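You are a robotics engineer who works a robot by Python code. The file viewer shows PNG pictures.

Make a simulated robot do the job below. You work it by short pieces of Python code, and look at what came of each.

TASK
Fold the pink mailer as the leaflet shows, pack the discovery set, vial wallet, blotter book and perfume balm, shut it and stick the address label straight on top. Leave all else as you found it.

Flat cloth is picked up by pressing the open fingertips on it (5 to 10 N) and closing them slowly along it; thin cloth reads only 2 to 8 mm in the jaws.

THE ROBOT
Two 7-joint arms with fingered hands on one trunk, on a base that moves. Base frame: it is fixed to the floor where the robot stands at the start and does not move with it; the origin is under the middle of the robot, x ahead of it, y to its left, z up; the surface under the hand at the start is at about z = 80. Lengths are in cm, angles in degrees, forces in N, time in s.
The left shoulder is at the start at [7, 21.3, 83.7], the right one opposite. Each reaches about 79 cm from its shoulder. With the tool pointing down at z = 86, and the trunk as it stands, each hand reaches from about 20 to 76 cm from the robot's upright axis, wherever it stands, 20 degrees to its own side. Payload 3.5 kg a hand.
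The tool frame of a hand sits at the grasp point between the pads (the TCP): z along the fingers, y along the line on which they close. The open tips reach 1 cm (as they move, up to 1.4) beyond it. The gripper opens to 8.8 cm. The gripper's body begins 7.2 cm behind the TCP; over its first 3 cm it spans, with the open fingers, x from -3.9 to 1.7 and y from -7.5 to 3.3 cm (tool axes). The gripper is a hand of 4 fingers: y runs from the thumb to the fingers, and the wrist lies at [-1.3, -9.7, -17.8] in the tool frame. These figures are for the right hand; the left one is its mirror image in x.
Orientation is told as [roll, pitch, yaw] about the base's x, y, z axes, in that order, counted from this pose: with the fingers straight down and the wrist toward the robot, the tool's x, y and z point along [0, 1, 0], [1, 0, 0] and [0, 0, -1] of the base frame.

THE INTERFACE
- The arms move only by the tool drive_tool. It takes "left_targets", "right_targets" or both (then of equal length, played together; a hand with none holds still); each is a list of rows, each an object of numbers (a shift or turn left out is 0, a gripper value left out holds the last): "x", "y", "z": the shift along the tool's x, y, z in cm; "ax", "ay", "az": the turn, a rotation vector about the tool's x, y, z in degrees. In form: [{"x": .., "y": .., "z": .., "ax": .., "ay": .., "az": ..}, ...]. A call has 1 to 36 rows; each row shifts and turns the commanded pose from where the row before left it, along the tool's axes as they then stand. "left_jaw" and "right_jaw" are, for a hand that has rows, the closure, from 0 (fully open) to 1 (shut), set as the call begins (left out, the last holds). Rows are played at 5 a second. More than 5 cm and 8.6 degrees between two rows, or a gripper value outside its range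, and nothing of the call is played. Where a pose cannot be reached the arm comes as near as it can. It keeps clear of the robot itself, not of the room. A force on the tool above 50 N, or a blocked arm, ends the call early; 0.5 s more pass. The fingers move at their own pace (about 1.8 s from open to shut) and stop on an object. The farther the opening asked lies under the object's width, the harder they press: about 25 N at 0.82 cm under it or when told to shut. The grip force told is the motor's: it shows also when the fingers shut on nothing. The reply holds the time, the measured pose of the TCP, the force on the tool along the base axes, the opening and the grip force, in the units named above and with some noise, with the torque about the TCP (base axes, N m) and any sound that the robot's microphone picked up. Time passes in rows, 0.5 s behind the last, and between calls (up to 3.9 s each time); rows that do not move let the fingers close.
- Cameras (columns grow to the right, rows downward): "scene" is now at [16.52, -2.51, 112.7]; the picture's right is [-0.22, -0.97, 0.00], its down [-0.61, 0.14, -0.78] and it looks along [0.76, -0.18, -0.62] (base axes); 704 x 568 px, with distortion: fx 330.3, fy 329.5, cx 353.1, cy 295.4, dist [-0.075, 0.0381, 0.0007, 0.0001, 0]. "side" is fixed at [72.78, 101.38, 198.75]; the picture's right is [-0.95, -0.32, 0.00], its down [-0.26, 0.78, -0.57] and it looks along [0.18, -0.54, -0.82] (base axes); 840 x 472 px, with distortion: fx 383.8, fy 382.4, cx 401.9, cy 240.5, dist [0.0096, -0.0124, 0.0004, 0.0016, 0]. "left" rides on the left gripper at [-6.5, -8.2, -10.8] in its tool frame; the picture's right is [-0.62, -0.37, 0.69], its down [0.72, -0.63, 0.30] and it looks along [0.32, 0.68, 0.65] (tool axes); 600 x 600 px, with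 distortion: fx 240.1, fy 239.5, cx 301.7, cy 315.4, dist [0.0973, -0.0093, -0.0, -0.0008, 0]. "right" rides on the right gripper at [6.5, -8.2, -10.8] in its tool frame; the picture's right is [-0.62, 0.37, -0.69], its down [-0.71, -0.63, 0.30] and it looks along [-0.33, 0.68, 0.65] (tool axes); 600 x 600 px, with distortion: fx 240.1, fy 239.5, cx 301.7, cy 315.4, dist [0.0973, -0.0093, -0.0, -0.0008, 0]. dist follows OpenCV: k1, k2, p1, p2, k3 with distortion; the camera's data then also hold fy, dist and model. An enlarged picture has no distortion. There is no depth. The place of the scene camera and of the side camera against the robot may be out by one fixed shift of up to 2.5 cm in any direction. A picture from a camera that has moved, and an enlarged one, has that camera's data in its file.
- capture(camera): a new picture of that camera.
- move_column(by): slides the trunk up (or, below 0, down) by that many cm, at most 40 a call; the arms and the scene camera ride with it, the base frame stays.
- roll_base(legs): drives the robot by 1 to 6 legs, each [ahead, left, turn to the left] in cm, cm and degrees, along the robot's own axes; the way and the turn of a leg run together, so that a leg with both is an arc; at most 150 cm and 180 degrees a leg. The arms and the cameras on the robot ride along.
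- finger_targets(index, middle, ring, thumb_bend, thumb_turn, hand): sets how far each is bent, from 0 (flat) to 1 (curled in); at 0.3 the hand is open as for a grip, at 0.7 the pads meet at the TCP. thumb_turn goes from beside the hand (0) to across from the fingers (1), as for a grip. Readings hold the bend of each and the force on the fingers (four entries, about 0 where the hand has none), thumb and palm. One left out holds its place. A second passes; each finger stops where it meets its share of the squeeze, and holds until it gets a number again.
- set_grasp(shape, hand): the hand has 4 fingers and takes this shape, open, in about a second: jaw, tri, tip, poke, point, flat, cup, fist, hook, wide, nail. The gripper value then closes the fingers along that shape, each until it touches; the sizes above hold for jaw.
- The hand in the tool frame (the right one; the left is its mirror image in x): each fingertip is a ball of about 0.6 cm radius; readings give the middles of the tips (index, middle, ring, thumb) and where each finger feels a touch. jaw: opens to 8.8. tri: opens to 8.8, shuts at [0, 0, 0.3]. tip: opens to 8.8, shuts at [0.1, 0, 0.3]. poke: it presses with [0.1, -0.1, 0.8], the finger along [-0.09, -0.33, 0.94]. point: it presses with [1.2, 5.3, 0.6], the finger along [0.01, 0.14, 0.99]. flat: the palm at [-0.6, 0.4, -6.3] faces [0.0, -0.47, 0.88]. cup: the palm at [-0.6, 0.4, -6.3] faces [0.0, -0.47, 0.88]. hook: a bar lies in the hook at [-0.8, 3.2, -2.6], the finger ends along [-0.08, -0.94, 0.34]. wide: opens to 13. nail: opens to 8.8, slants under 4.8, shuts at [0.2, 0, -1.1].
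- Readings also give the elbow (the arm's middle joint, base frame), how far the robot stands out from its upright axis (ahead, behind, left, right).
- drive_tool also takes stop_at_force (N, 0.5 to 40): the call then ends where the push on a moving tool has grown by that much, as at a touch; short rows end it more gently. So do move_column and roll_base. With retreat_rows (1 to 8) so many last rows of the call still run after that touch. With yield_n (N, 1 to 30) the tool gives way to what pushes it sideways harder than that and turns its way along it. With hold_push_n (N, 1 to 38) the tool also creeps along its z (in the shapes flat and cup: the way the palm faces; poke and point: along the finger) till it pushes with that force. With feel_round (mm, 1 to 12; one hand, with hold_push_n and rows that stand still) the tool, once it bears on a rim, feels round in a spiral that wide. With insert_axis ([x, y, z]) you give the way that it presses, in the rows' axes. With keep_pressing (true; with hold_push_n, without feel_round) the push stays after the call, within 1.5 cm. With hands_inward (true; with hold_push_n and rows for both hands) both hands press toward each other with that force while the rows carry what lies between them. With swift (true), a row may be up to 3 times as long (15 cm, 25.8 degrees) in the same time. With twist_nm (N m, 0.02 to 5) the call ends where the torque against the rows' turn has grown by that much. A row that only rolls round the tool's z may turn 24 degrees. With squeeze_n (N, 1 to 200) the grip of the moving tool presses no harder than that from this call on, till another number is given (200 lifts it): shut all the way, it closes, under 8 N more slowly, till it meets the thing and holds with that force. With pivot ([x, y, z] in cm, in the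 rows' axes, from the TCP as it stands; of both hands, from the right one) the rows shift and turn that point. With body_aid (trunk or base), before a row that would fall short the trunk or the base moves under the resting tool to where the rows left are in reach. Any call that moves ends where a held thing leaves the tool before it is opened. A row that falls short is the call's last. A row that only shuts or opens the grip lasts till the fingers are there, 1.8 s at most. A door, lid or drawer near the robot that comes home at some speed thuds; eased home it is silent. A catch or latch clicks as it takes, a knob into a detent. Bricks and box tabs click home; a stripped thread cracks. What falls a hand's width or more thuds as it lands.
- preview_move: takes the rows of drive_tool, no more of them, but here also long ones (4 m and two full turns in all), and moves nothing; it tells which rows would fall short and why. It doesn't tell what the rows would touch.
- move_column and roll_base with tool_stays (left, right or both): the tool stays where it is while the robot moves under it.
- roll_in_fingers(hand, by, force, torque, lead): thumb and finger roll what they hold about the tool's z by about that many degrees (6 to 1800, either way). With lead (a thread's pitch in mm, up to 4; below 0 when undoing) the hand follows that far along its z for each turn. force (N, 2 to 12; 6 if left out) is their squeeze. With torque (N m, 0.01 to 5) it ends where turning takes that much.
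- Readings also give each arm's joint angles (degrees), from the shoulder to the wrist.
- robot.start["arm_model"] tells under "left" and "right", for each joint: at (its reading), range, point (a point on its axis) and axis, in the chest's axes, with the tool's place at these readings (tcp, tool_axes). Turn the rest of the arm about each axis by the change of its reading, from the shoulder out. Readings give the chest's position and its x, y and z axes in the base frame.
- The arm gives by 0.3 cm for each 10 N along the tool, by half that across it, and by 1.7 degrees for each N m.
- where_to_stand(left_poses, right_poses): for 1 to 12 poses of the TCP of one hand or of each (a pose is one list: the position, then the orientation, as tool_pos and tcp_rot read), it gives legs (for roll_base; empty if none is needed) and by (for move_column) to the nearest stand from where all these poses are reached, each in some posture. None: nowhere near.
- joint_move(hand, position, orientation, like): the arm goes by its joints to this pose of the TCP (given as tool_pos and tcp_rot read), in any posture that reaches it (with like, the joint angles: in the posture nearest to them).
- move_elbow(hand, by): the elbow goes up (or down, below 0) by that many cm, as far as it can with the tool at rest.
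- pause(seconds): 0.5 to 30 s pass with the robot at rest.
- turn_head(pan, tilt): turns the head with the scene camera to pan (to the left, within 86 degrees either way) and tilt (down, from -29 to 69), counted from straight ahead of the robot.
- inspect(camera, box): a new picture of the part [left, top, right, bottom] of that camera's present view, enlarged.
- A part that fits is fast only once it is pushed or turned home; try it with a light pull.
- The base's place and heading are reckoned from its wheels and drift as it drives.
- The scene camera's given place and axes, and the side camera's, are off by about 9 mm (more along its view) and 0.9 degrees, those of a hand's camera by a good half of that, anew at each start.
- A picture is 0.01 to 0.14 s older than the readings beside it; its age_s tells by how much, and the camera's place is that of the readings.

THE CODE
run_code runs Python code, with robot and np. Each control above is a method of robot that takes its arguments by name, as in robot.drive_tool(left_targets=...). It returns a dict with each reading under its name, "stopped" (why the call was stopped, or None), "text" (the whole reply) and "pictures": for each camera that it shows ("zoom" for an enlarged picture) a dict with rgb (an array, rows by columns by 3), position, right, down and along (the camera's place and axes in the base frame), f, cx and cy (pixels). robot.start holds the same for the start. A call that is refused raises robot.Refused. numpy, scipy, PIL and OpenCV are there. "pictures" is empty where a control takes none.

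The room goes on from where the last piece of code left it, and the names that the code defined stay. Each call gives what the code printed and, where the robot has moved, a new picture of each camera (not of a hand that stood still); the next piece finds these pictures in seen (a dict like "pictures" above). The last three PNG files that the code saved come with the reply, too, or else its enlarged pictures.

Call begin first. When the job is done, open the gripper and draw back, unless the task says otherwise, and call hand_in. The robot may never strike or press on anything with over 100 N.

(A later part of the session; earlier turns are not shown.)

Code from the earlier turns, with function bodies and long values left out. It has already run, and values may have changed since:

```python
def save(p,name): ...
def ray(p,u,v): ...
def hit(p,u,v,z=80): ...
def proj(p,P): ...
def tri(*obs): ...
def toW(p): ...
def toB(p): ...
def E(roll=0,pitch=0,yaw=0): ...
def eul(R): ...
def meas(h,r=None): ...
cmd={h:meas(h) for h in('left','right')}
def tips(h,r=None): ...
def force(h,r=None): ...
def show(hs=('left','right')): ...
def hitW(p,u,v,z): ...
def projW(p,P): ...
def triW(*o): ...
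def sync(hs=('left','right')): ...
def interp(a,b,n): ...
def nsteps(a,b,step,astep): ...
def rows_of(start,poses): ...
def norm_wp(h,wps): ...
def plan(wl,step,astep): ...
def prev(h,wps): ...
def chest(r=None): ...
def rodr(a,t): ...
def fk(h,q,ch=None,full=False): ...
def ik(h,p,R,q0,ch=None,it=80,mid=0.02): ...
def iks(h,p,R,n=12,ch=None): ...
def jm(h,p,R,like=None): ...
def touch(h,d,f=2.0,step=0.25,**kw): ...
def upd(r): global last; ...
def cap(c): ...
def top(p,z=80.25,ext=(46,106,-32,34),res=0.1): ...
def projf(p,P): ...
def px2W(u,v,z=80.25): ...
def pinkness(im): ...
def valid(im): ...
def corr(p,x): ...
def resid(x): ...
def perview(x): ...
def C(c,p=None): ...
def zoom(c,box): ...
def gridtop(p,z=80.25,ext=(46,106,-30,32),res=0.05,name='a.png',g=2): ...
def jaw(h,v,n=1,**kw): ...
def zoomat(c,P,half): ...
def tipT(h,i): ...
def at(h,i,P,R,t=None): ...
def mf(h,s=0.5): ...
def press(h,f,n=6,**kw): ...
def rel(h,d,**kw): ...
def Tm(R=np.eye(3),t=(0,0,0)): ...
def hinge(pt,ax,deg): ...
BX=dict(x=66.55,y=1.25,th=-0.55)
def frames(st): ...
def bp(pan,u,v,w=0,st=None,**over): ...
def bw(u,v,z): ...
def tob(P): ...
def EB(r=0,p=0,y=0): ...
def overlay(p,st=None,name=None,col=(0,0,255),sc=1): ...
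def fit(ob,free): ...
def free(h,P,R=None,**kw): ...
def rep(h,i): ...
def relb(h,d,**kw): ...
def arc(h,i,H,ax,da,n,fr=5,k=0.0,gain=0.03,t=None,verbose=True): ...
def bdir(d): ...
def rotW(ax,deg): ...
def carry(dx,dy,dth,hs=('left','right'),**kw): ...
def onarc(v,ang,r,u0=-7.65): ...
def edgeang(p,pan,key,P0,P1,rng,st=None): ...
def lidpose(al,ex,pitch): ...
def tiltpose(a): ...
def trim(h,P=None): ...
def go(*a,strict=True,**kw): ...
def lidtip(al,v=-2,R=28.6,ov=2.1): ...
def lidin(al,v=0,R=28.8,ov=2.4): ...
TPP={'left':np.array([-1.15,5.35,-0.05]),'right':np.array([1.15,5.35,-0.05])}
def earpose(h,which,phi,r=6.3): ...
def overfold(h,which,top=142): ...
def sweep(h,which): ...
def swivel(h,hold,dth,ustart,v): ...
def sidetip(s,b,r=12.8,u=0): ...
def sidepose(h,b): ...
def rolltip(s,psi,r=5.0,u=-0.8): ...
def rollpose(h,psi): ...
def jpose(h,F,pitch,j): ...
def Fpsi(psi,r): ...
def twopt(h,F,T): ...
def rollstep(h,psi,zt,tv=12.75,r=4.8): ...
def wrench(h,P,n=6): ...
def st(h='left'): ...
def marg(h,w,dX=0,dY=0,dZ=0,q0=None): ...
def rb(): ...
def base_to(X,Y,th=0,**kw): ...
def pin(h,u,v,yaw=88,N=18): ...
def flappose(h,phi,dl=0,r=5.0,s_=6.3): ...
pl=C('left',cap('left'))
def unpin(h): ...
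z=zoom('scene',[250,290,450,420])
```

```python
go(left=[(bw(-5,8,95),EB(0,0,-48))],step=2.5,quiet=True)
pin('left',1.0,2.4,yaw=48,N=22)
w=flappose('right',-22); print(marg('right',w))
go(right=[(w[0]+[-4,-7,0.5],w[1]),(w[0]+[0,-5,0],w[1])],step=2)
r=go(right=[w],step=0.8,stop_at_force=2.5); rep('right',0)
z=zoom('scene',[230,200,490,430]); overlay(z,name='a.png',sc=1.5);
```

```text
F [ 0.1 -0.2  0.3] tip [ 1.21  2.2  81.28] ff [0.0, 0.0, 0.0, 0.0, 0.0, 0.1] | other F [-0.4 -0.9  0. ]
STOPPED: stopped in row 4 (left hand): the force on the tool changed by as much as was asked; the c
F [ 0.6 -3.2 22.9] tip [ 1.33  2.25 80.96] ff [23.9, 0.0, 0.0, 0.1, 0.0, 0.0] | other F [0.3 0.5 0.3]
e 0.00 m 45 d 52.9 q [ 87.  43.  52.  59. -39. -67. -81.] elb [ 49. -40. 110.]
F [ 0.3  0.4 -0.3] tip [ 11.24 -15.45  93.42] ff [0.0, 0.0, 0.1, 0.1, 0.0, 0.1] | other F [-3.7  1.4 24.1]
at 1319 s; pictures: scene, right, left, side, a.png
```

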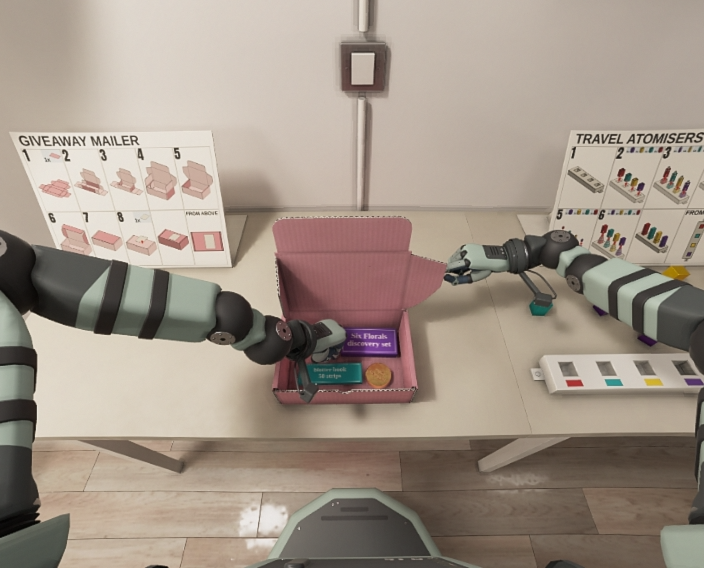

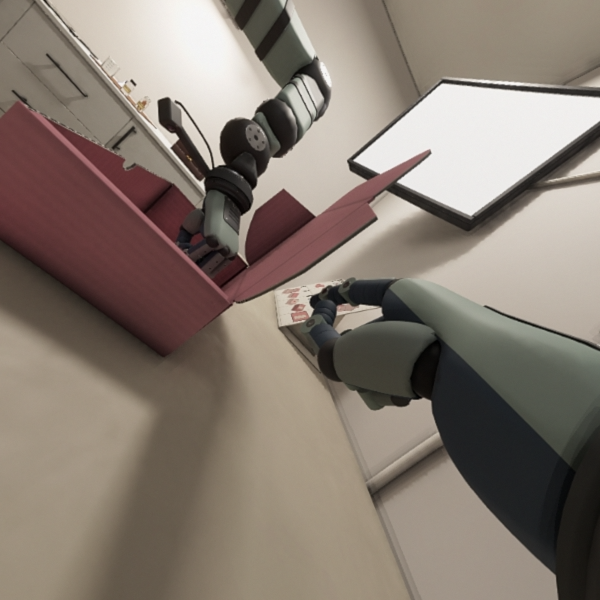

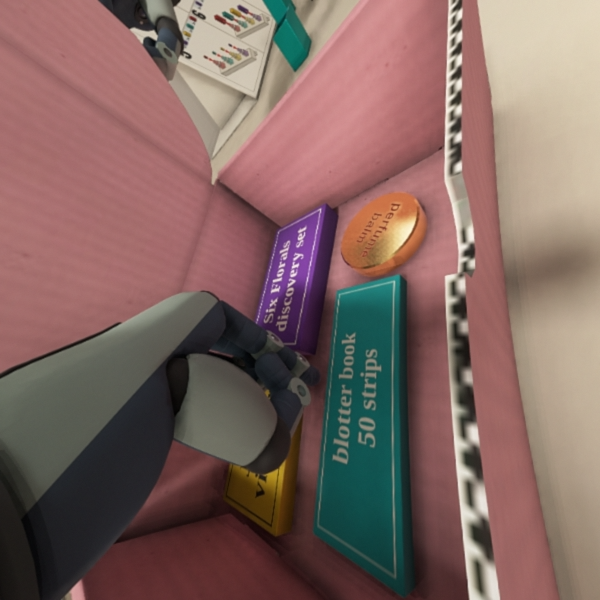

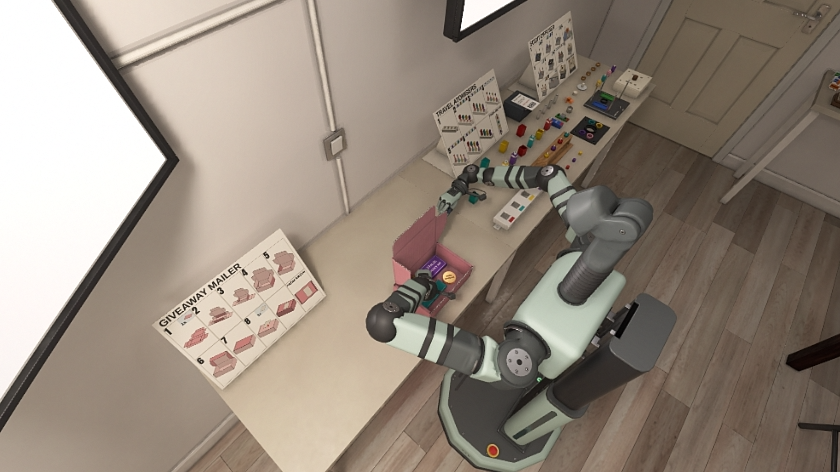

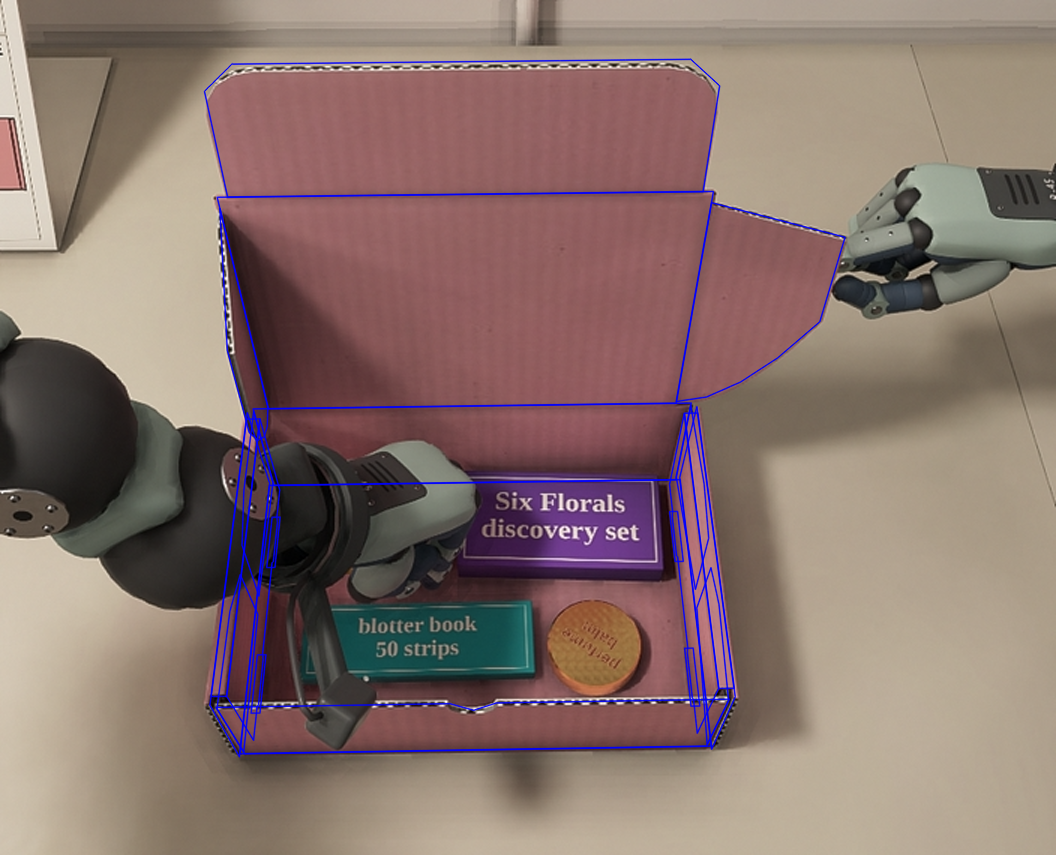

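```python
for seg in (((-10,0),(0,0),(8,4)),((18,7),(30,8)),((42,9),(54,9)),((66,8),(78,6),(90,4))):
    r=go(right=[flappose('right',a,d) for a,d in seg],step=0.6,astep=4,hold=1,stop_at_force=5,quiet=True); rep('right',0)
    if r['stopped']: break
    if seg[-1][0]==54: z=zoom('scene',[230,200,490,430]); overlay(z,{**BX,'dustR':48,'lid':BX['lid']+14},name='a.png',sc=1.5)
z=zoom('scene',[230,200,490,430]); overlay(z,{**BX,'dustR':90,'lid':BX['lid']+8},name='b.png',sc=1.5);
```

```text
F [ 0.8 -0.1 -1. ] tip [  8.29 -16.17  93.59] ff [0.7, 0.1, 0.1, 0.0, 0.1, 0.0] | other F [-3.7  0.9 25.1]
F [3.5 0.  0. ] tip [  5.97 -15.91  93.56] ff [2.3, 0.1, 0.0, 0.0, 0.0, 0.1] | other F [-3.2 -0.3 25.3]
F [ 2.6 -1.1  0.7] tip [  3.92 -14.68  93.3 ] ff [2.3, 0.1, 0.0, 0.0, 0.0, 0.1] | other F [-3.5  1.5 24.9]
F [ 0.4 -2.4 -1.3] tip [  3.09 -11.95  93.7 ] ff [2.2, 0.1, 0.1, 0.0, 0.0, 0.0] | other F [-2.5  1.6 25.1]
at 1326 s; pictures: scene, right, side, a.png, b.png
```

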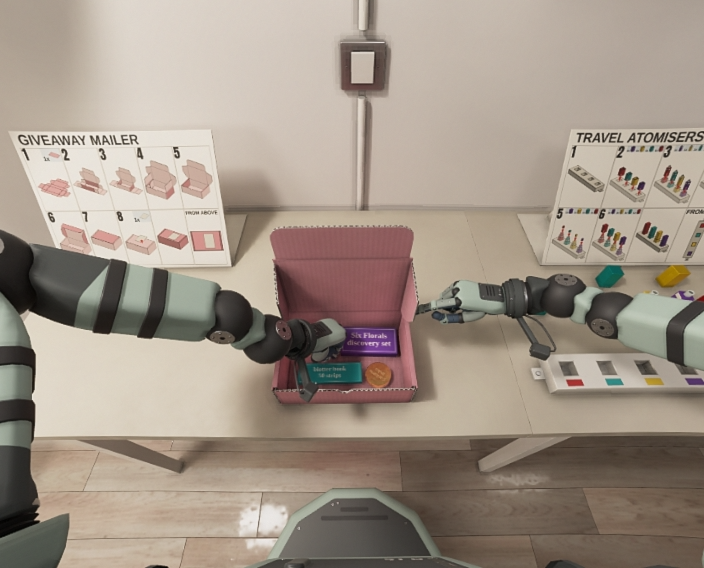

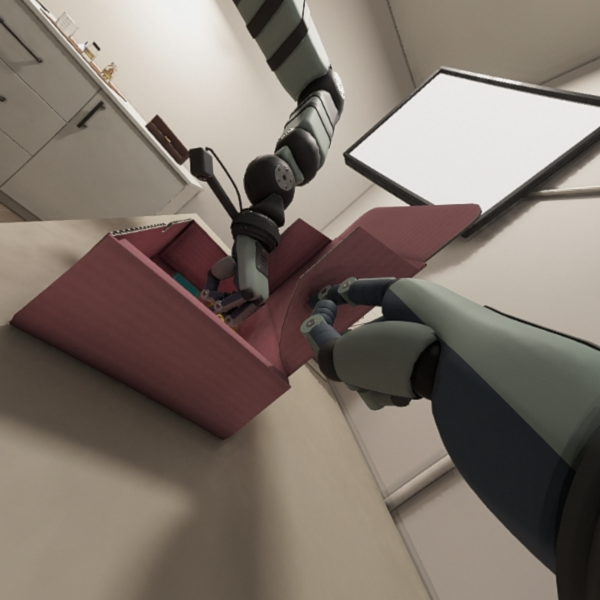

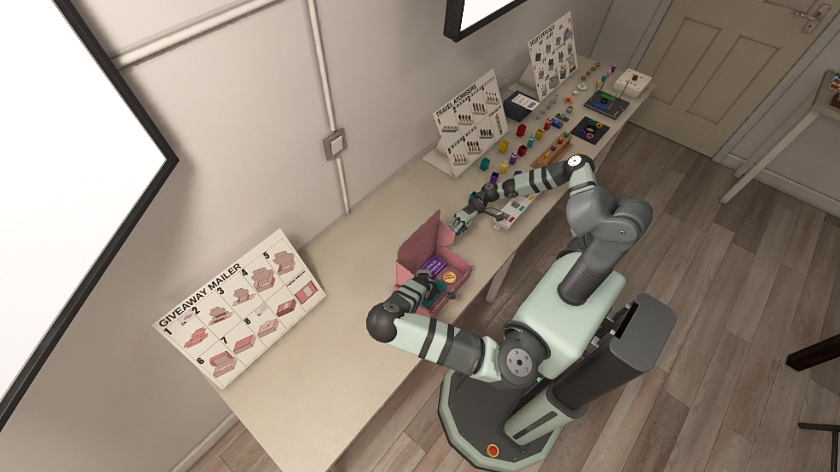

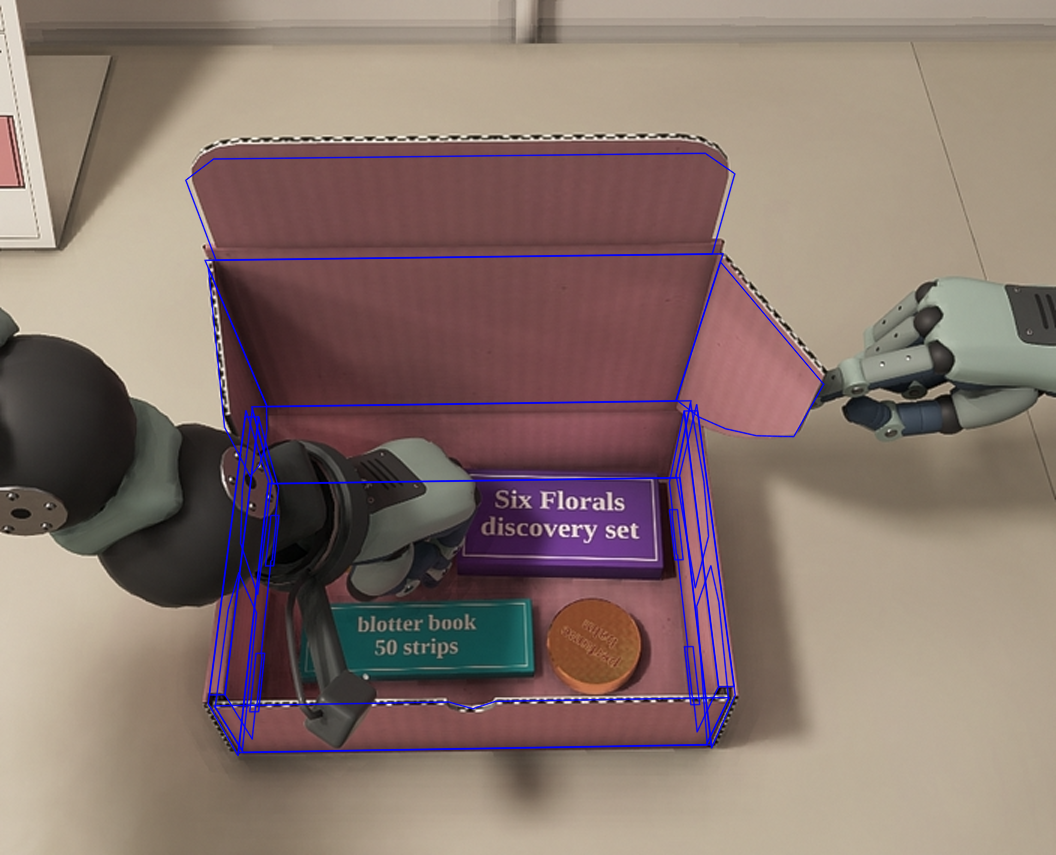

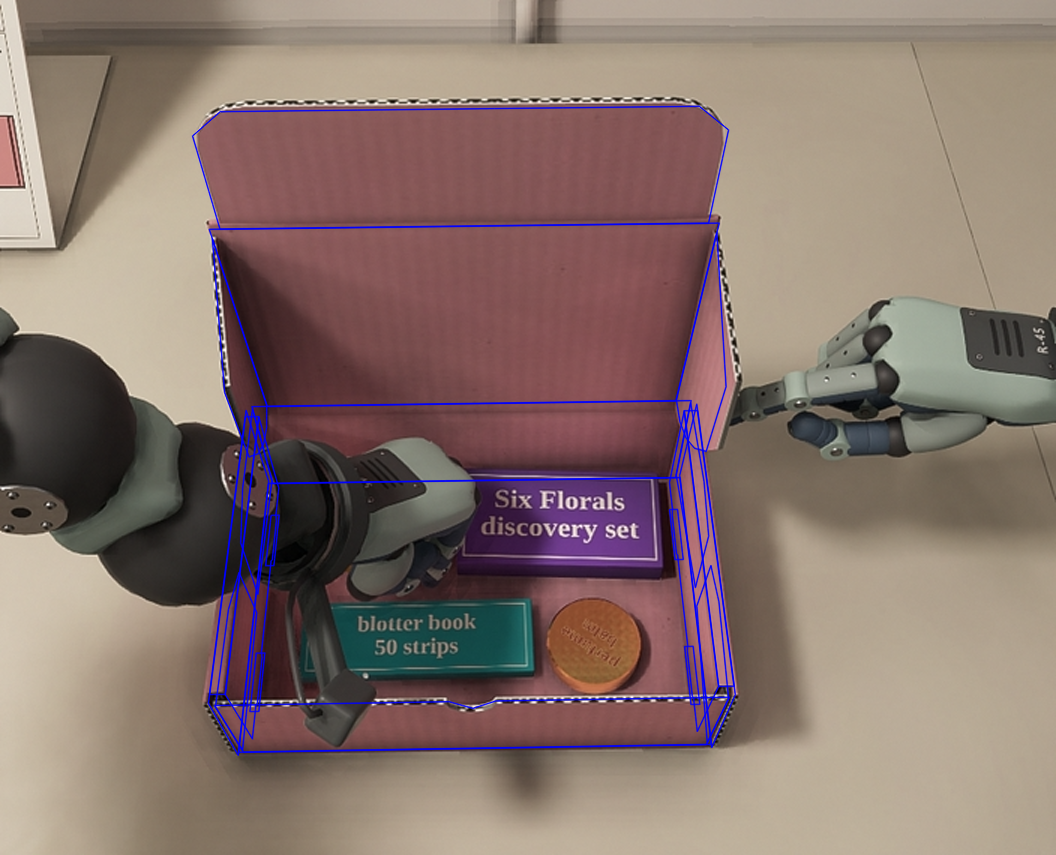

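```python
for seg in (((100,4),(110,2)),((120,0),),((128,-3),),((132,-4),)):
    r=go(right=[flappose('right',a,d) for a,d in seg],step=0.5,astep=4,hold=2,stop_at_force=4,quiet=True); rep('right',0)
    if r['stopped']: break
z=zoom('scene',[230,200,490,430]); overlay(z,{**BX,'dustR':132,'lid':BX['lid']-4},name='a.png',sc=1.5)
go(right=[flappose('right',a,d) for a,d in ((122,-2),(112,0),(100,0),(88,0),(76,0),(66,0))],step=0.8,astep=5,quiet=True)
relb('right',[-2,-5,0],step=1.5,quiet=True)
z=zoom('scene',[230,200,490,430]); overlay(z,{**BX,'dustR':90},name='b.png',sc=1.5);
```

```text
F [-0.3 -2.3  0.2] tip [  3.41 -10.27  94.22] ff [1.8, 0.0, 0.1, 0.0, 0.0, 0.1] | other F [-2.5  1.3 25.6]
F [-1.6 -1.6  0.7] tip [ 3.95 -9.39 94.33] ff [2.5, 0.1, 0.0, 0.0, 0.0, 0.0] | other F [-2.1  1.2 24.7]
F [-1.8 -2.5 -0.5] tip [ 4.59 -8.66 94.24] ff [2.7, 0.0, 0.0, 0.0, 0.0, 0.1] | other F [-2.8  1.5 25.5]
F [-1.1 -2.8  0.3] tip [ 4.56 -8.44 94.3 ] ff [2.8, 0.0, 0.0, 0.0, 0.0, 0.1] | other F [-2.   1.8 25.3]
at 1334 s; pictures: scene, right, side, a.png, b.png
```

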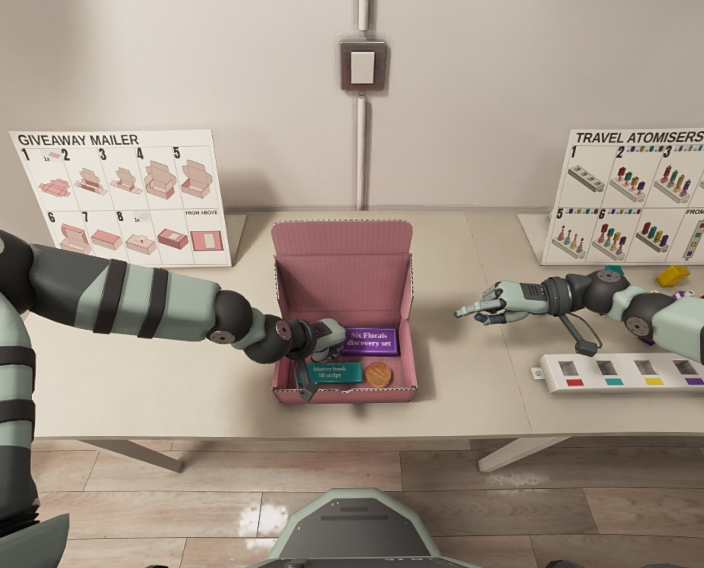

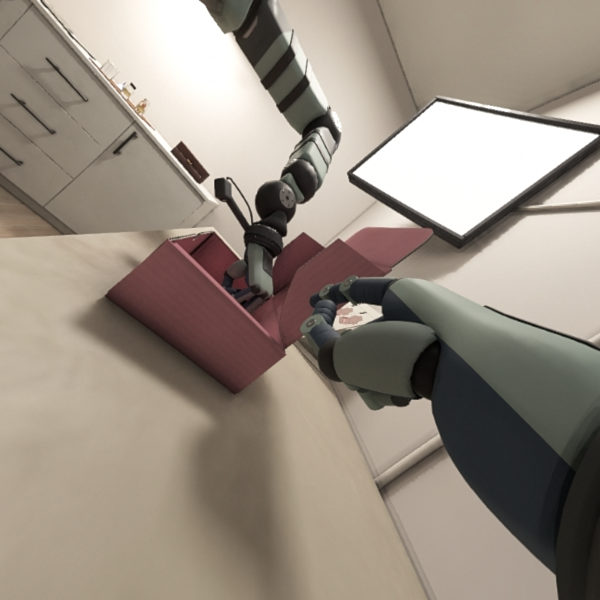

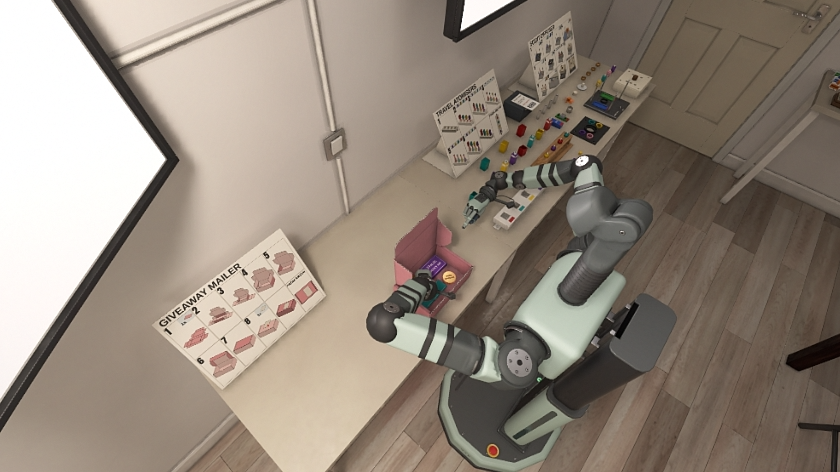

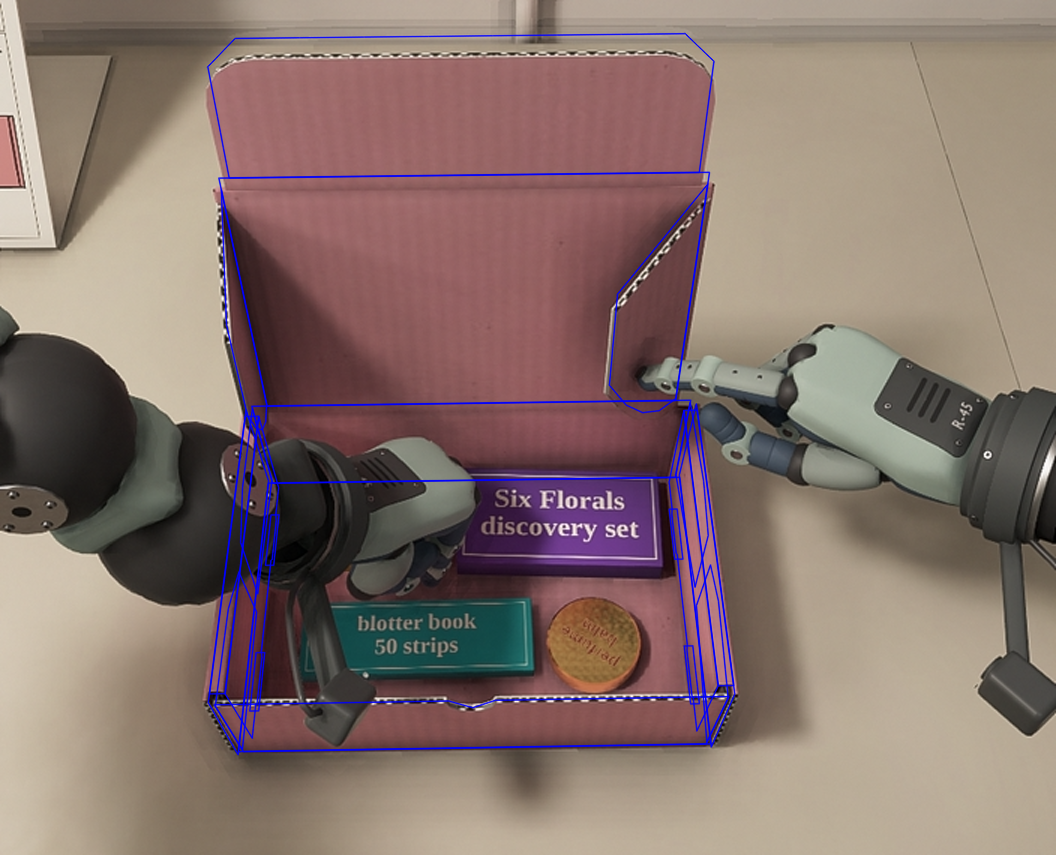

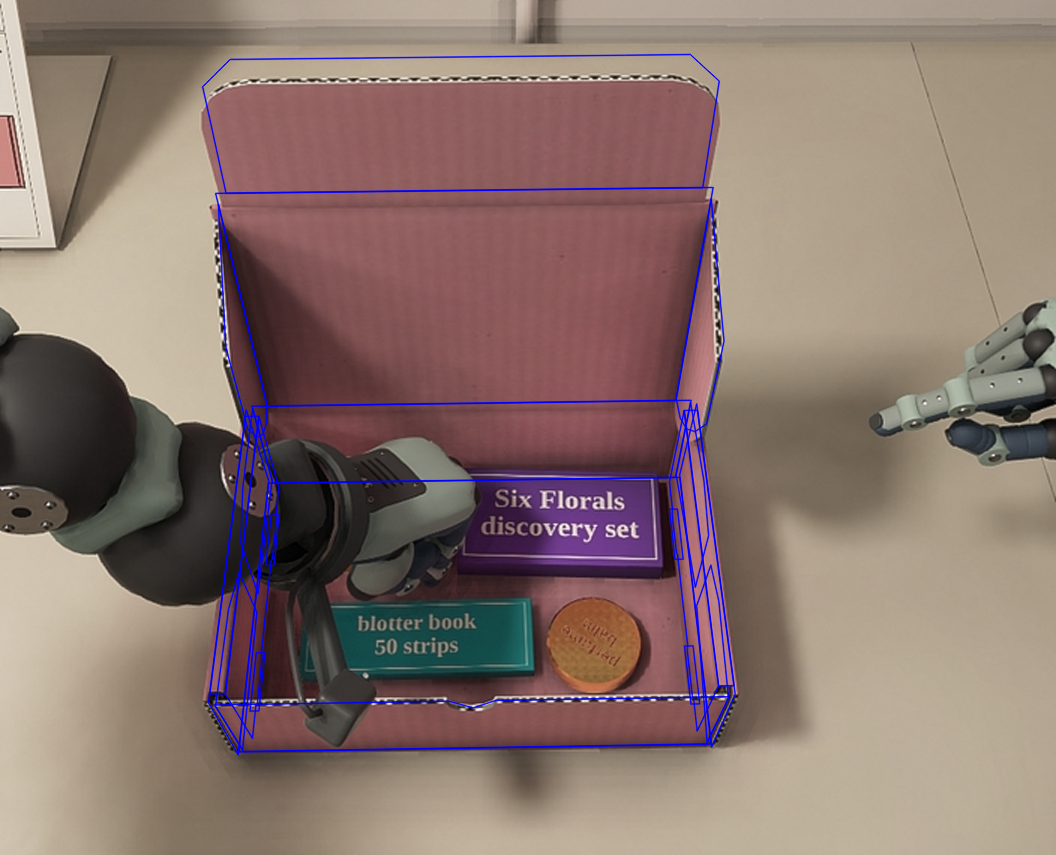

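```python
BX.update(dustR=91,lid=1.2)
unpin('left')
go(left=[(bw(-10,18,97),EB(0,-10,-55))],step=2.5,quiet=True)
upd(robot.set_grasp(shape='point',hand='left'))
def Rmat(zd,yd):
    zd=np.array(zd,float); zd/=np.linalg.norm(zd); yd=np.array(yd,float); yd-=zd*(yd@zd); yd/=np.linalg.norm(yd)
    return rotW([0,0,1],BX['th'])@np.column_stack([np.cross(yd,zd),yd,zd])
def tuckpose(t,dl=0,r=5.7,v=-1,h='right'):
    P=bp('tuck',29.85+r,v,-0.8,tuck=t,lid=BX['lid']+dl)
    R=rodr(bdir([0,1,0]),np.radians(-np.interp(t,[0,50,125],[-8,0,35])))@EB(0,np.interp(t,[0,60],[0,10]),88)
    return at(h,0,P,R,TPP[h])
def suppose(s_,dl=0,v=-1,w=0.62):
    P=bp('lid',15+s_,v,w,lid=BX['lid']+dl); return at('left',0,P,Rmat([0.68,-0.73,0.0],[0.73,0.68,0]),TPP['left'])
for dZ in (0,8):
  print('dZ',dZ)
  for t in (-20,30,60,90,122):
    w=tuckpose(t); print(t,tob(w[0]+w[1]@TPP['right']),'wr',tob(w[0]+w[1]@[-1.3,-9.7,-17.8]),marg('right',w,dZ=dZ))
  for s_ in (13.7,10):
    w=suppose(s_); print('sup',tob(w[0]+w[1]@TPP['left']),'wr',tob(w[0]+w[1]@[1.3,-9.7,-17.8]),marg('left',w,dZ=dZ)); 
iks('left',*suppose(13.7));
```

```text
>> left hand out of reach, approached as far as the arm can: row 5 (row 5: joint 4 at its end (1 is at the shoulder); short by 2.3 cm and 2.0 degrees)
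Traceback (most recent call last):
  File "code153", line 3, in <module>
    go(left=[(bw(-10,18,97),EB(0,-10,-55))],step=2.5,quiet=True)
    ~~^^^^^^^^^^^^^^^^^^^^^^^^^^^^^^^^^^^^^^^^^^^^^^^^^^^^^^^^^^
  File "code49", line 5, in go
    if strict and ('out of reach' in r['text'] or (r['stopped'] and 'stop_at_force' not in kw)): raise RuntimeError('move fell short')
                                                                                                 ^^^^^^^^^^^^^^^^^^^^^^^^^^^^^^^^^^^^^
RuntimeError: move fell short
at 1339 s; pictures: scene, left, side
```

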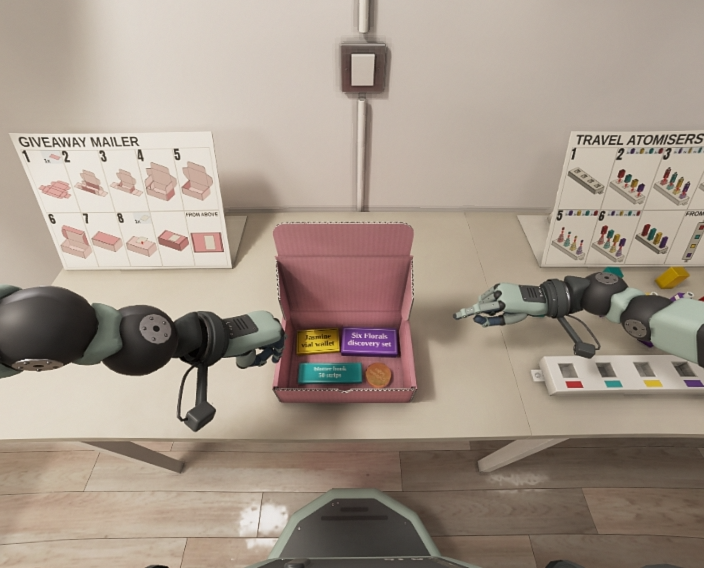

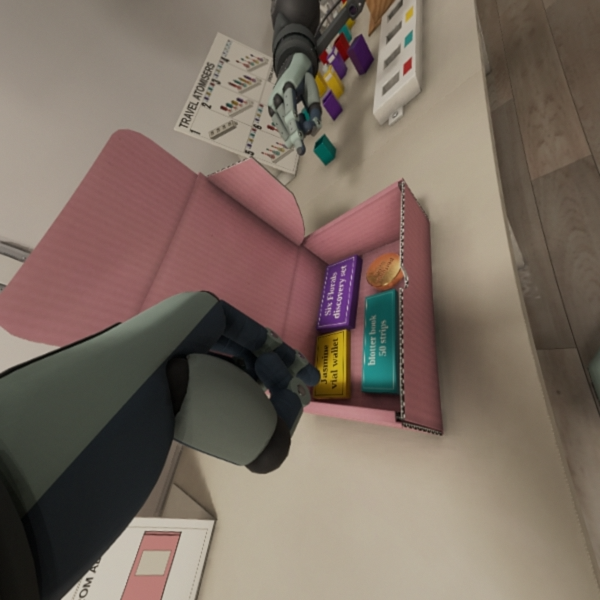

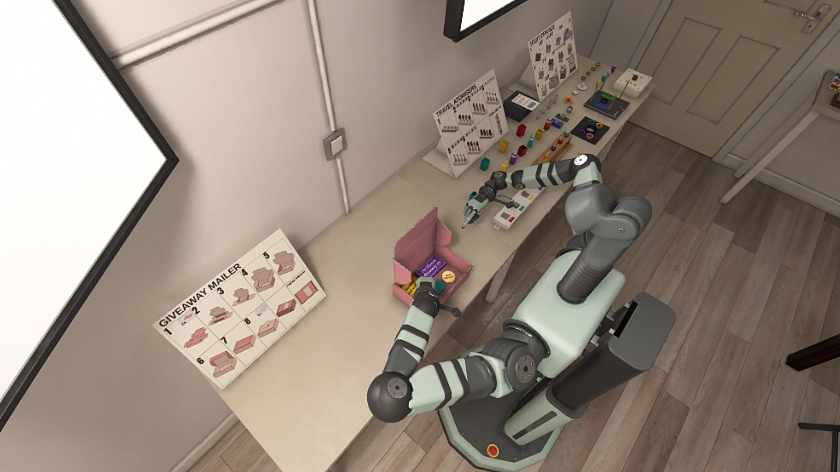

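```python
sync('left')
go(left=[(bw(-4,24,97),EB(0,-10,-70))],step=2.5,quiet=True)
upd(robot.set_grasp(shape='point',hand='left'))
def Rmat(zd,yd):
    zd=np.array(zd,float); zd/=np.linalg.norm(zd); yd=np.array(yd,float); yd-=zd*(yd@zd); yd/=np.linalg.norm(yd)
    return rotW([0,0,1],BX['th'])@np.column_stack([np.cross(yd,zd),yd,zd])
def tuckpose(t,dl=0,r=5.7,v=-1,h='right'):
    P=bp('tuck',29.85+r,v,-0.8,tuck=t,lid=BX['lid']+dl)
    R=rodr(bdir([0,1,0]),np.radians(-np.interp(t,[0,50,125],[-8,0,35])))@EB(0,np.interp(t,[0,60],[0,10]),88)
    return at(h,0,P,R,TPP[h])
def suppose(s_,dl=0,v=-1,w=0.62):
    P=bp('lid',15+s_,v,w,lid=BX['lid']+dl); return at('left',0,P,Rmat([0.68,-0.73,0.0],[0.73,0.68,0]),TPP['left'])
for dX,dZ in ((0,0),(-5,0),(-5,8)):
  print('dX dZ',dX,dZ)
  for t in (-20,30,60,90,122):
    w=tuckpose(t); print(t,tob(w[0]+w[1]@TPP['right']),'wr',tob(w[0]+w[1]@[-1.3,-9.7,-17.8]),marg('right',w,dX,0,dZ))
  for s_ in (13.7,10):
    w=suppose(s_); print('sup',tob(w[0]+w[1]@TPP['left']),'wr',tob(w[0]+w[1]@[1.3,-9.7,-17.8]),marg('left',w,dX,0,dZ)); 
iks('left',*suppose(13.7));
```

```text
dX dZ 0 0
-20 [ 11.62  -1.   107.34] wr [ 16.   -16.13 124.65] e 0.00 m 36 d 52.7 q [128.  13.  38.  66.  -1. -68. -69.] elb [ 50. -27. 129.]
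30 [  6.78  -1.   107.79] wr [  9.81 -14.52 126.65] e 0.00 m 34 d 47.5 q [136.  19.  48.  83.  24. -56. -84.] elb [ 47. -29. 133.]
60 [  4.33  -1.   106.1 ] wr [  4.72 -12.82 126.29] e 0.00 m 32 d 42.9 q [138.  23.  57.  96.  38. -42. -88.] elb [ 46. -31. 133.]
90 [  3.05  -1.   103.41] wr [ -1.45 -12.82 123.1 ] e 0.00 m 30 d 36.3 q [134.  31.  66. 114.  44. -18. -89.] elb [ 46. -34. 131.]
122 [  3.36  -1.   100.25] wr [ -6.06 -12.82 118.11] e 0.00 m 17 d 31.0 q [130.  34.  67. 127.  44.   8. -91.] elb [ 47. -36. 129.]
sup [  8.05  -1.   101.25] wr [-15.06   1.73  98.8 ] e 0.00 m 14 d 30.5 q [  15.    6.  112.  127.  -70.   31. -116.] elb [34. 22. 85.]
sup [ 7.9  -1.   97.55] wr [-15.22   1.73  95.1 ] e 0.00 m 15 d 32.4 q [  14.   11.  109.  122.  -69.   27. -107.] elb [34. 24. 85.]
dX dZ -5 0
-20 [ 11.62  -1.   107.34] wr [ 16.   -16.13 124.65] e 0.00 m 29 d 57.5 q [115.   6.  37.  37. -12. -81. -61.] elb [ 49. -23. 124.]
30 [  6.78  -1.   107.79] wr [  9.81 -14.52 126.65] e 0.00 m 34 d 52.2 q [132.  11.  37.  67.   6. -65. -75.] elb [ 44. -25. 131.]
60 [  4.33  -1.   106.1 ] wr [  4.72 -12.82 126.29] e 0.00 m 34 d 47.6 q [136.  15.  47.  82.  28. -50. -89.] elb [ 42. -27. 133.]
90 [  3.05  -1.   103.41] wr [ -1.45 -12.82 123.1 ] e 0.00 m 36 d 41.0 q [134.  26.  59. 102.  38. -23. -94.] elb [ 42. -32. 131.]
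122 [  3.36  -1.   100.25] wr [ -6.06 -12.82 118.11] e 0.00 m 28 d 35.7 q [129.  31.  62. 116.  38.   3. -98.] elb [ 43. -34. 129.]
sup [  8.05  -1.   101.25] wr [-15.06   1.73  98.8 ] e 0.00 m 13 d 34.0 q [  29.   11.  108.  117.  -71.   39. -101.] elb [36. 24. 88.]
sup [ 7.9  -1.   97.55] wr [-15.22   1.73  95.1 ] e 0.00 m 15 d 35.6 q [ 28.  14. 105. 113. -69.  34. -93.] elb [35. 26. 88.]
dX dZ -5 8
-20 [ 11.62  -1.   107.34] wr [ 16.   -16.13 124.65] e 0.00 m 30 d 56.5 q [111.   7.  33.  45. -14. -71. -65.] elb [ 49. -23. 130.]
30 [  6.78  -1.   107.79] wr [  9.81 -14.52 126.65] e 0.00 m 35 d 50.8 q [125.  12.  38.  73.   9. -55. -81.] elb [ 46. -26. 136.]
60 [  4.33  -1.   106.1 ] wr [  4.72 -12.82 126.29] e 0.00 m 40 d 46.1 q [128.  17.  47.  88.  26. -38. -91.] elb [ 45. -28. 138.]
90 [  3.05  -1.   103.41] wr [ -1.45 -12.82 123.1 ] e 0.00 m 39 d 39.9 q [126.  25.  54. 105.  32. -12. -96.] elb [ 44. -32. 136.]
122 [  3.36  -1.   100.25] wr [ -6.06 -12.82 118.11] e 0.00 m 27 d 35.5 q [ 121.   29.   54.  117.   29.   14. -103.] elb [ 45. -33. 134.]
sup [  8.05  -1.   101.25] wr [-15.06   1.73  98.8 ] e 0.00 m 16 d 38.1 q [ 27.  15. 101. 106. -68.  30. -85.] elb [35. 26. 96.]
sup [ 7.9  -1.   97.55] wr [-15.22   1.73  95.1 ] e 0.00 m 17 d 40.3 q [ 26.  16.  99.  99. -67.  25. -78.] elb [34. 26. 95.]
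  q [  15.    6.  112.  127.  -70.   31. -116.] elbow [34. 22. 85.] wrist [46.  3. 99.] margin 14.0
  q [ 98.  12.  55. 129.  18. 107.  50.] elbow [ 55.  25. 116.] wrist [46.  3. 99.] margin 8.0
at 1343 s; pictures: scene, left, side
```

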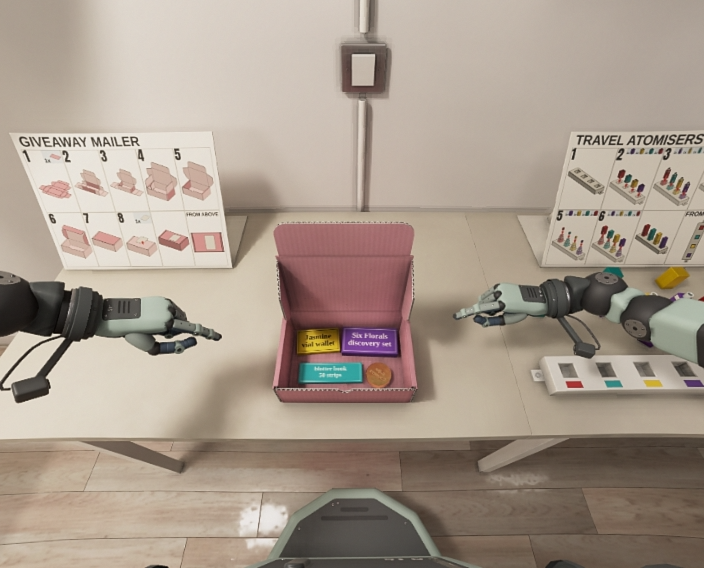

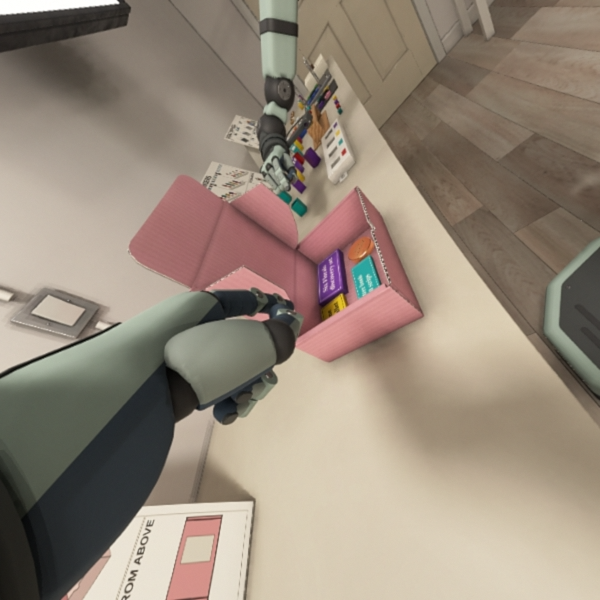

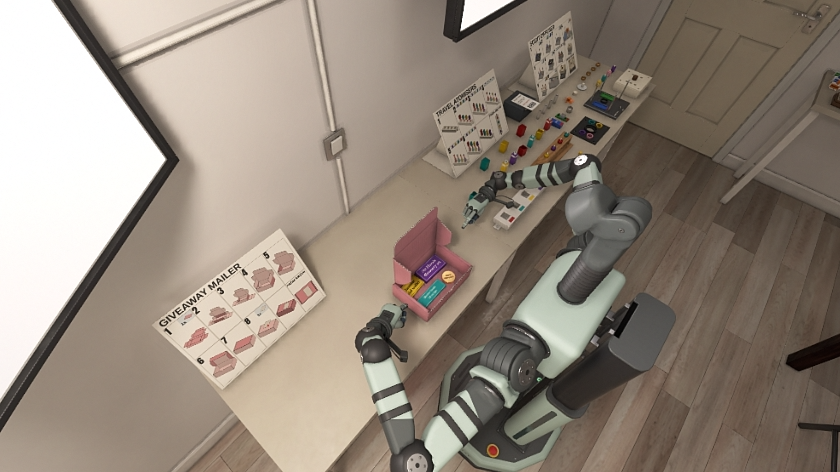

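```python
def suppose(s_,dl=0,v=-1,w=0.62,pt=-62,yw=-27):
    P=bp('lid',15+s_,v,w,lid=BX['lid']+dl); return at('left',0,P,EB(0,pt,yw),TPP['left'])
for dX in (0,-4):
  for pt,yw in ((-62,-27),(-55,-27),(-70,-27)):
    for s_ in (13.7,10):
      w=suppose(s_,pt=pt,yw=yw); print(dX,pt,yw,s_,'wr',tob(w[0]+w[1]@[1.3,-9.7,-17.8]),'cam',tob(w[0]+w[1]@[-6.5,-8.2,-10.8]),marg('left',w,dX))
  w=at('left',0,bw(3.4,9.5,96),EB(0,-45,-5),TPP['left']); print('nudge',marg('left',w,dX))
```

```text
0 -62 -27 13.7 wr [-11.1   11.51  96.29] cam [-8.51  1.43 94.33] e 0.00 m 17 d 30.4 q [  49.   41.   81.  127.  -64.   28. -155.] elb [44. 39. 97.]
0 -62 -27 10 wr [-11.25  11.51  92.6 ] cam [-8.66  1.43 90.64] e 0.00 m 19 d 32.6 q [  45.   40.   80.  122.  -64.   22. -153.] elb [43. 38. 96.]
0 -55 -27 13.7 wr [-11.49  11.7   99.1 ] cam [-9.15  1.76 96.32] e 0.00 m 12 d 28.6 q [  56.   43.   78.  132.  -62.   39. -153.] elb [ 45.  39. 100.]
0 -55 -27 10 wr [-11.64  11.7   95.41] cam [-9.3   1.76 92.62] e 0.00 m 17 d 30.5 q [  51.   42.   77.  127.  -63.   32. -152.] elb [44. 39. 98.]
0 -70 -27 13.7 wr [-10.29  11.09  93.18] cam [-7.51  0.92 92.19] e 0.00 m 18 d 33.0 q [  44.   39.   84.  121.  -65.   16. -154.] elb [43. 37. 95.]
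0 -70 -27 10 wr [-10.44  11.09  89.48] cam [-7.66  0.92 88.5 ] e 0.00 m 18 d 35.3 q [  40.   37.   84.  114.  -66.   10. -152.] elb [42. 37. 94.]
nudge e 9.33 m 1 d 24.1 q [ 169.  146.  -52.  143.  -62.   33. -171.] elb [23. 36. 88.]
-4 -62 -27 13.7 wr [-11.1   11.51  96.29] cam [-8.51  1.43 94.33] e 0.00 m 22 d 33.7 q [  61.   40.   73.  119.  -62.   30. -142.] elb [ 43.  38. 101.]
-4 -62 -27 10 wr [-11.25  11.51  92.6 ] cam [-8.66  1.43 90.64] e 0.00 m 21 d 35.6 q [  55.   39.   74.  114.  -63.   25. -142.] elb [42. 37. 99.]
-4 -55 -27 13.7 wr [-11.49  11.7   99.1 ] cam [-9.15  1.76 96.32] e 0.00 m 20 d 32.0 q [  72.   41.   66.  124.  -59.   41. -136.] elb [ 44.  39. 105.]
-4 -55 -27 10 wr [-11.64  11.7   95.41] cam [-9.3   1.76 92.62] e 0.00 m 23 d 33.6 q [  64.   40.   68.  119.  -61.   35. -138.] elb [ 43.  38. 102.]
-4 -70 -27 13.7 wr [-10.29  11.09  93.18] cam [-7.51  0.92 92.19] e 0.00 m 19 d 36.1 q [  53.   37.   79.  112.  -65.   18. -144.] elb [41. 37. 98.]
-4 -70 -27 10 wr [-10.44  11.09  89.48] cam [-7.66  0.92 88.5 ] e 0.00 m 19 d 38.2 q [  47.   35.   80.  106.  -65.   13. -142.] elb [40. 36. 96.]
nudge e 6.28 m 1 d 25.5 q [  23.   39.  105.  139.  -80.   42. -171.] elb [32. 37. 91.]
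at 1343 s; pictures: none, as the robot has not moved
```

```python
RN=EB(0,-35,62)
W=[at('right',0,bw(u,v,z_),RN,TPP['right']) for u,v,z_ in ((-3,-12,97),(-1.5,-4,97),(3.6,5,96),(3.6,8.6,96))]
for w in W: print(marg('right',w))
go(right=W,step=2)
for v in (9.6,10.0,10.4):
    go(right=[at('right',0,bw(3.6,v,96),RN,TPP['right'])],step=0.3,hold=1,quiet=True); rep('right',0)
go(right=[W[2]],step=1,quiet=True)
z=zoom('scene',[230,200,470,430]); overlay(z,{**BX,'dustL':88},name='a.png',sc=1.5);
```

```text
e 0.00 m 9 d 27.8 q [ 102.   88.   56.  135.    6.  -11. -111.] elb [ 29. -51. 112.]
e 0.00 m 8 d 27.3 q [ 104.   67.   48.  136.   -8.    6. -106.] elb [ 39. -48. 115.]
e 0.00 m 21 d 33.0 q [104.  39.  45. 123. -20.  16. -94.] elb [ 50. -38. 117.]
e 0.00 m 23 d 34.0 q [103.  32.  47. 121. -20.  21. -91.] elb [ 52. -35. 117.]
F [-0.1  0.6 -0.1] tip [ 3.56  9.3  95.78] ff [0.0, 0.0, 0.0, 0.0, 0.0, 0.0] | other F [ 0.2 -0.5 -0.4]
F [ 0.4 -0.3 -0.3] tip [ 3.44  9.73 95.81] ff [0.2, 0.0, 0.0, 0.0, 0.0, 0.0] | other F [ 0.3 -0.3 -0.5]
F [-0.1 -0.1 -0.1] tip [ 3.51 10.05 95.83] ff [0.5, 0.0, 0.0, 0.0, 0.0, 0.0] | other F [-0.  -0.2  1.2]
at 1352 s; pictures: scene, right, side, a.png
```

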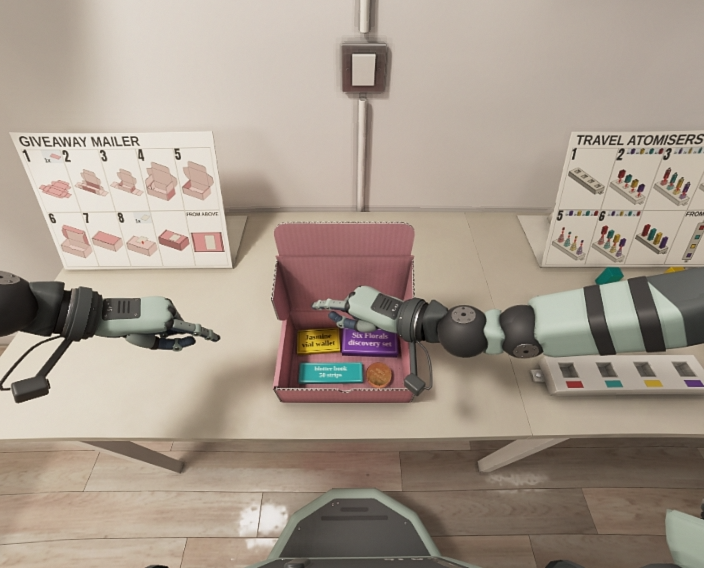

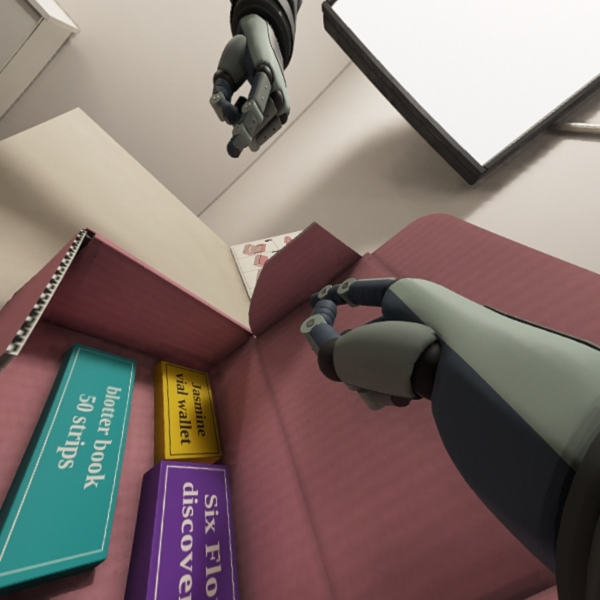

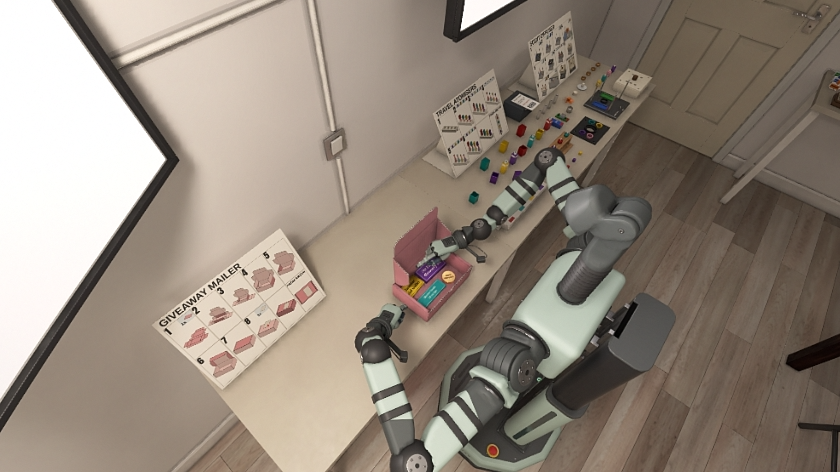

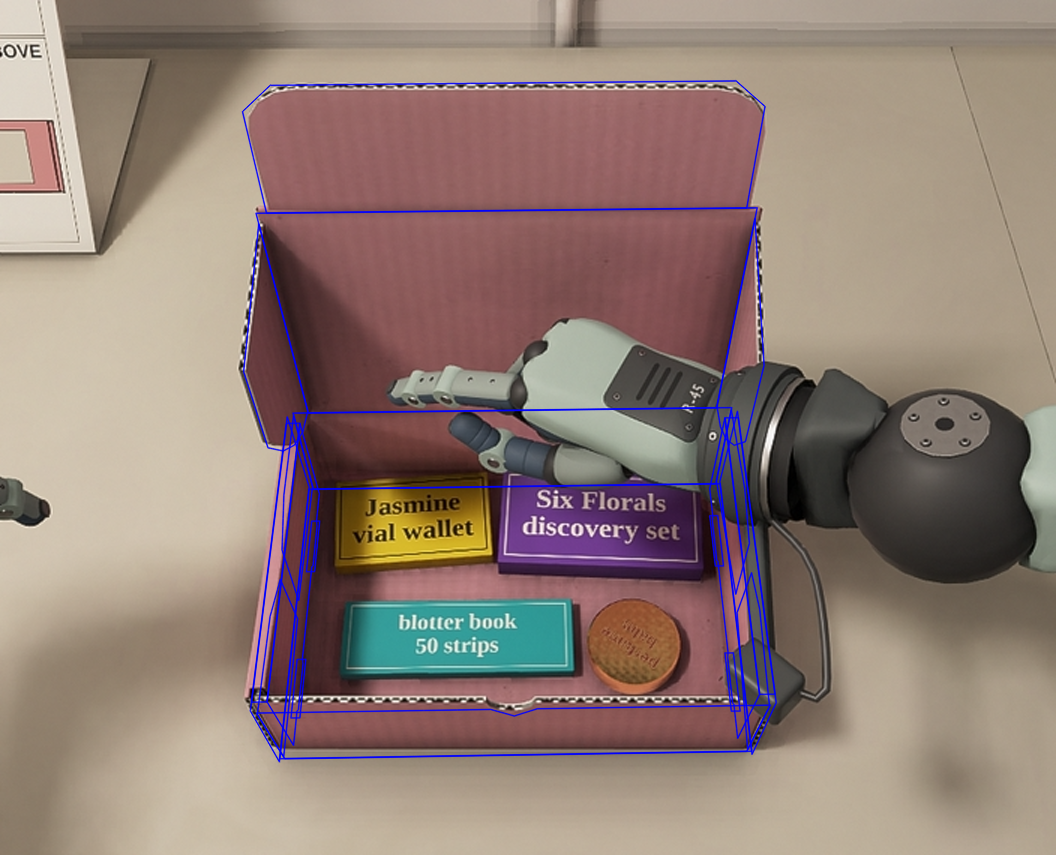

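```python
BX.update(dustL=88.5)
go(right=[W[1],(W[0][0]+[0,-6,4],RN),(bw(-1,-22,112),EB(0,-5,80))],step=2.5,quiet=True)
z=zoom('scene',[230,200,470,430]); overlay(z,name='a.png',sc=1.5);
```

```text
at 1357 s; pictures: scene, right, side, a.png
```

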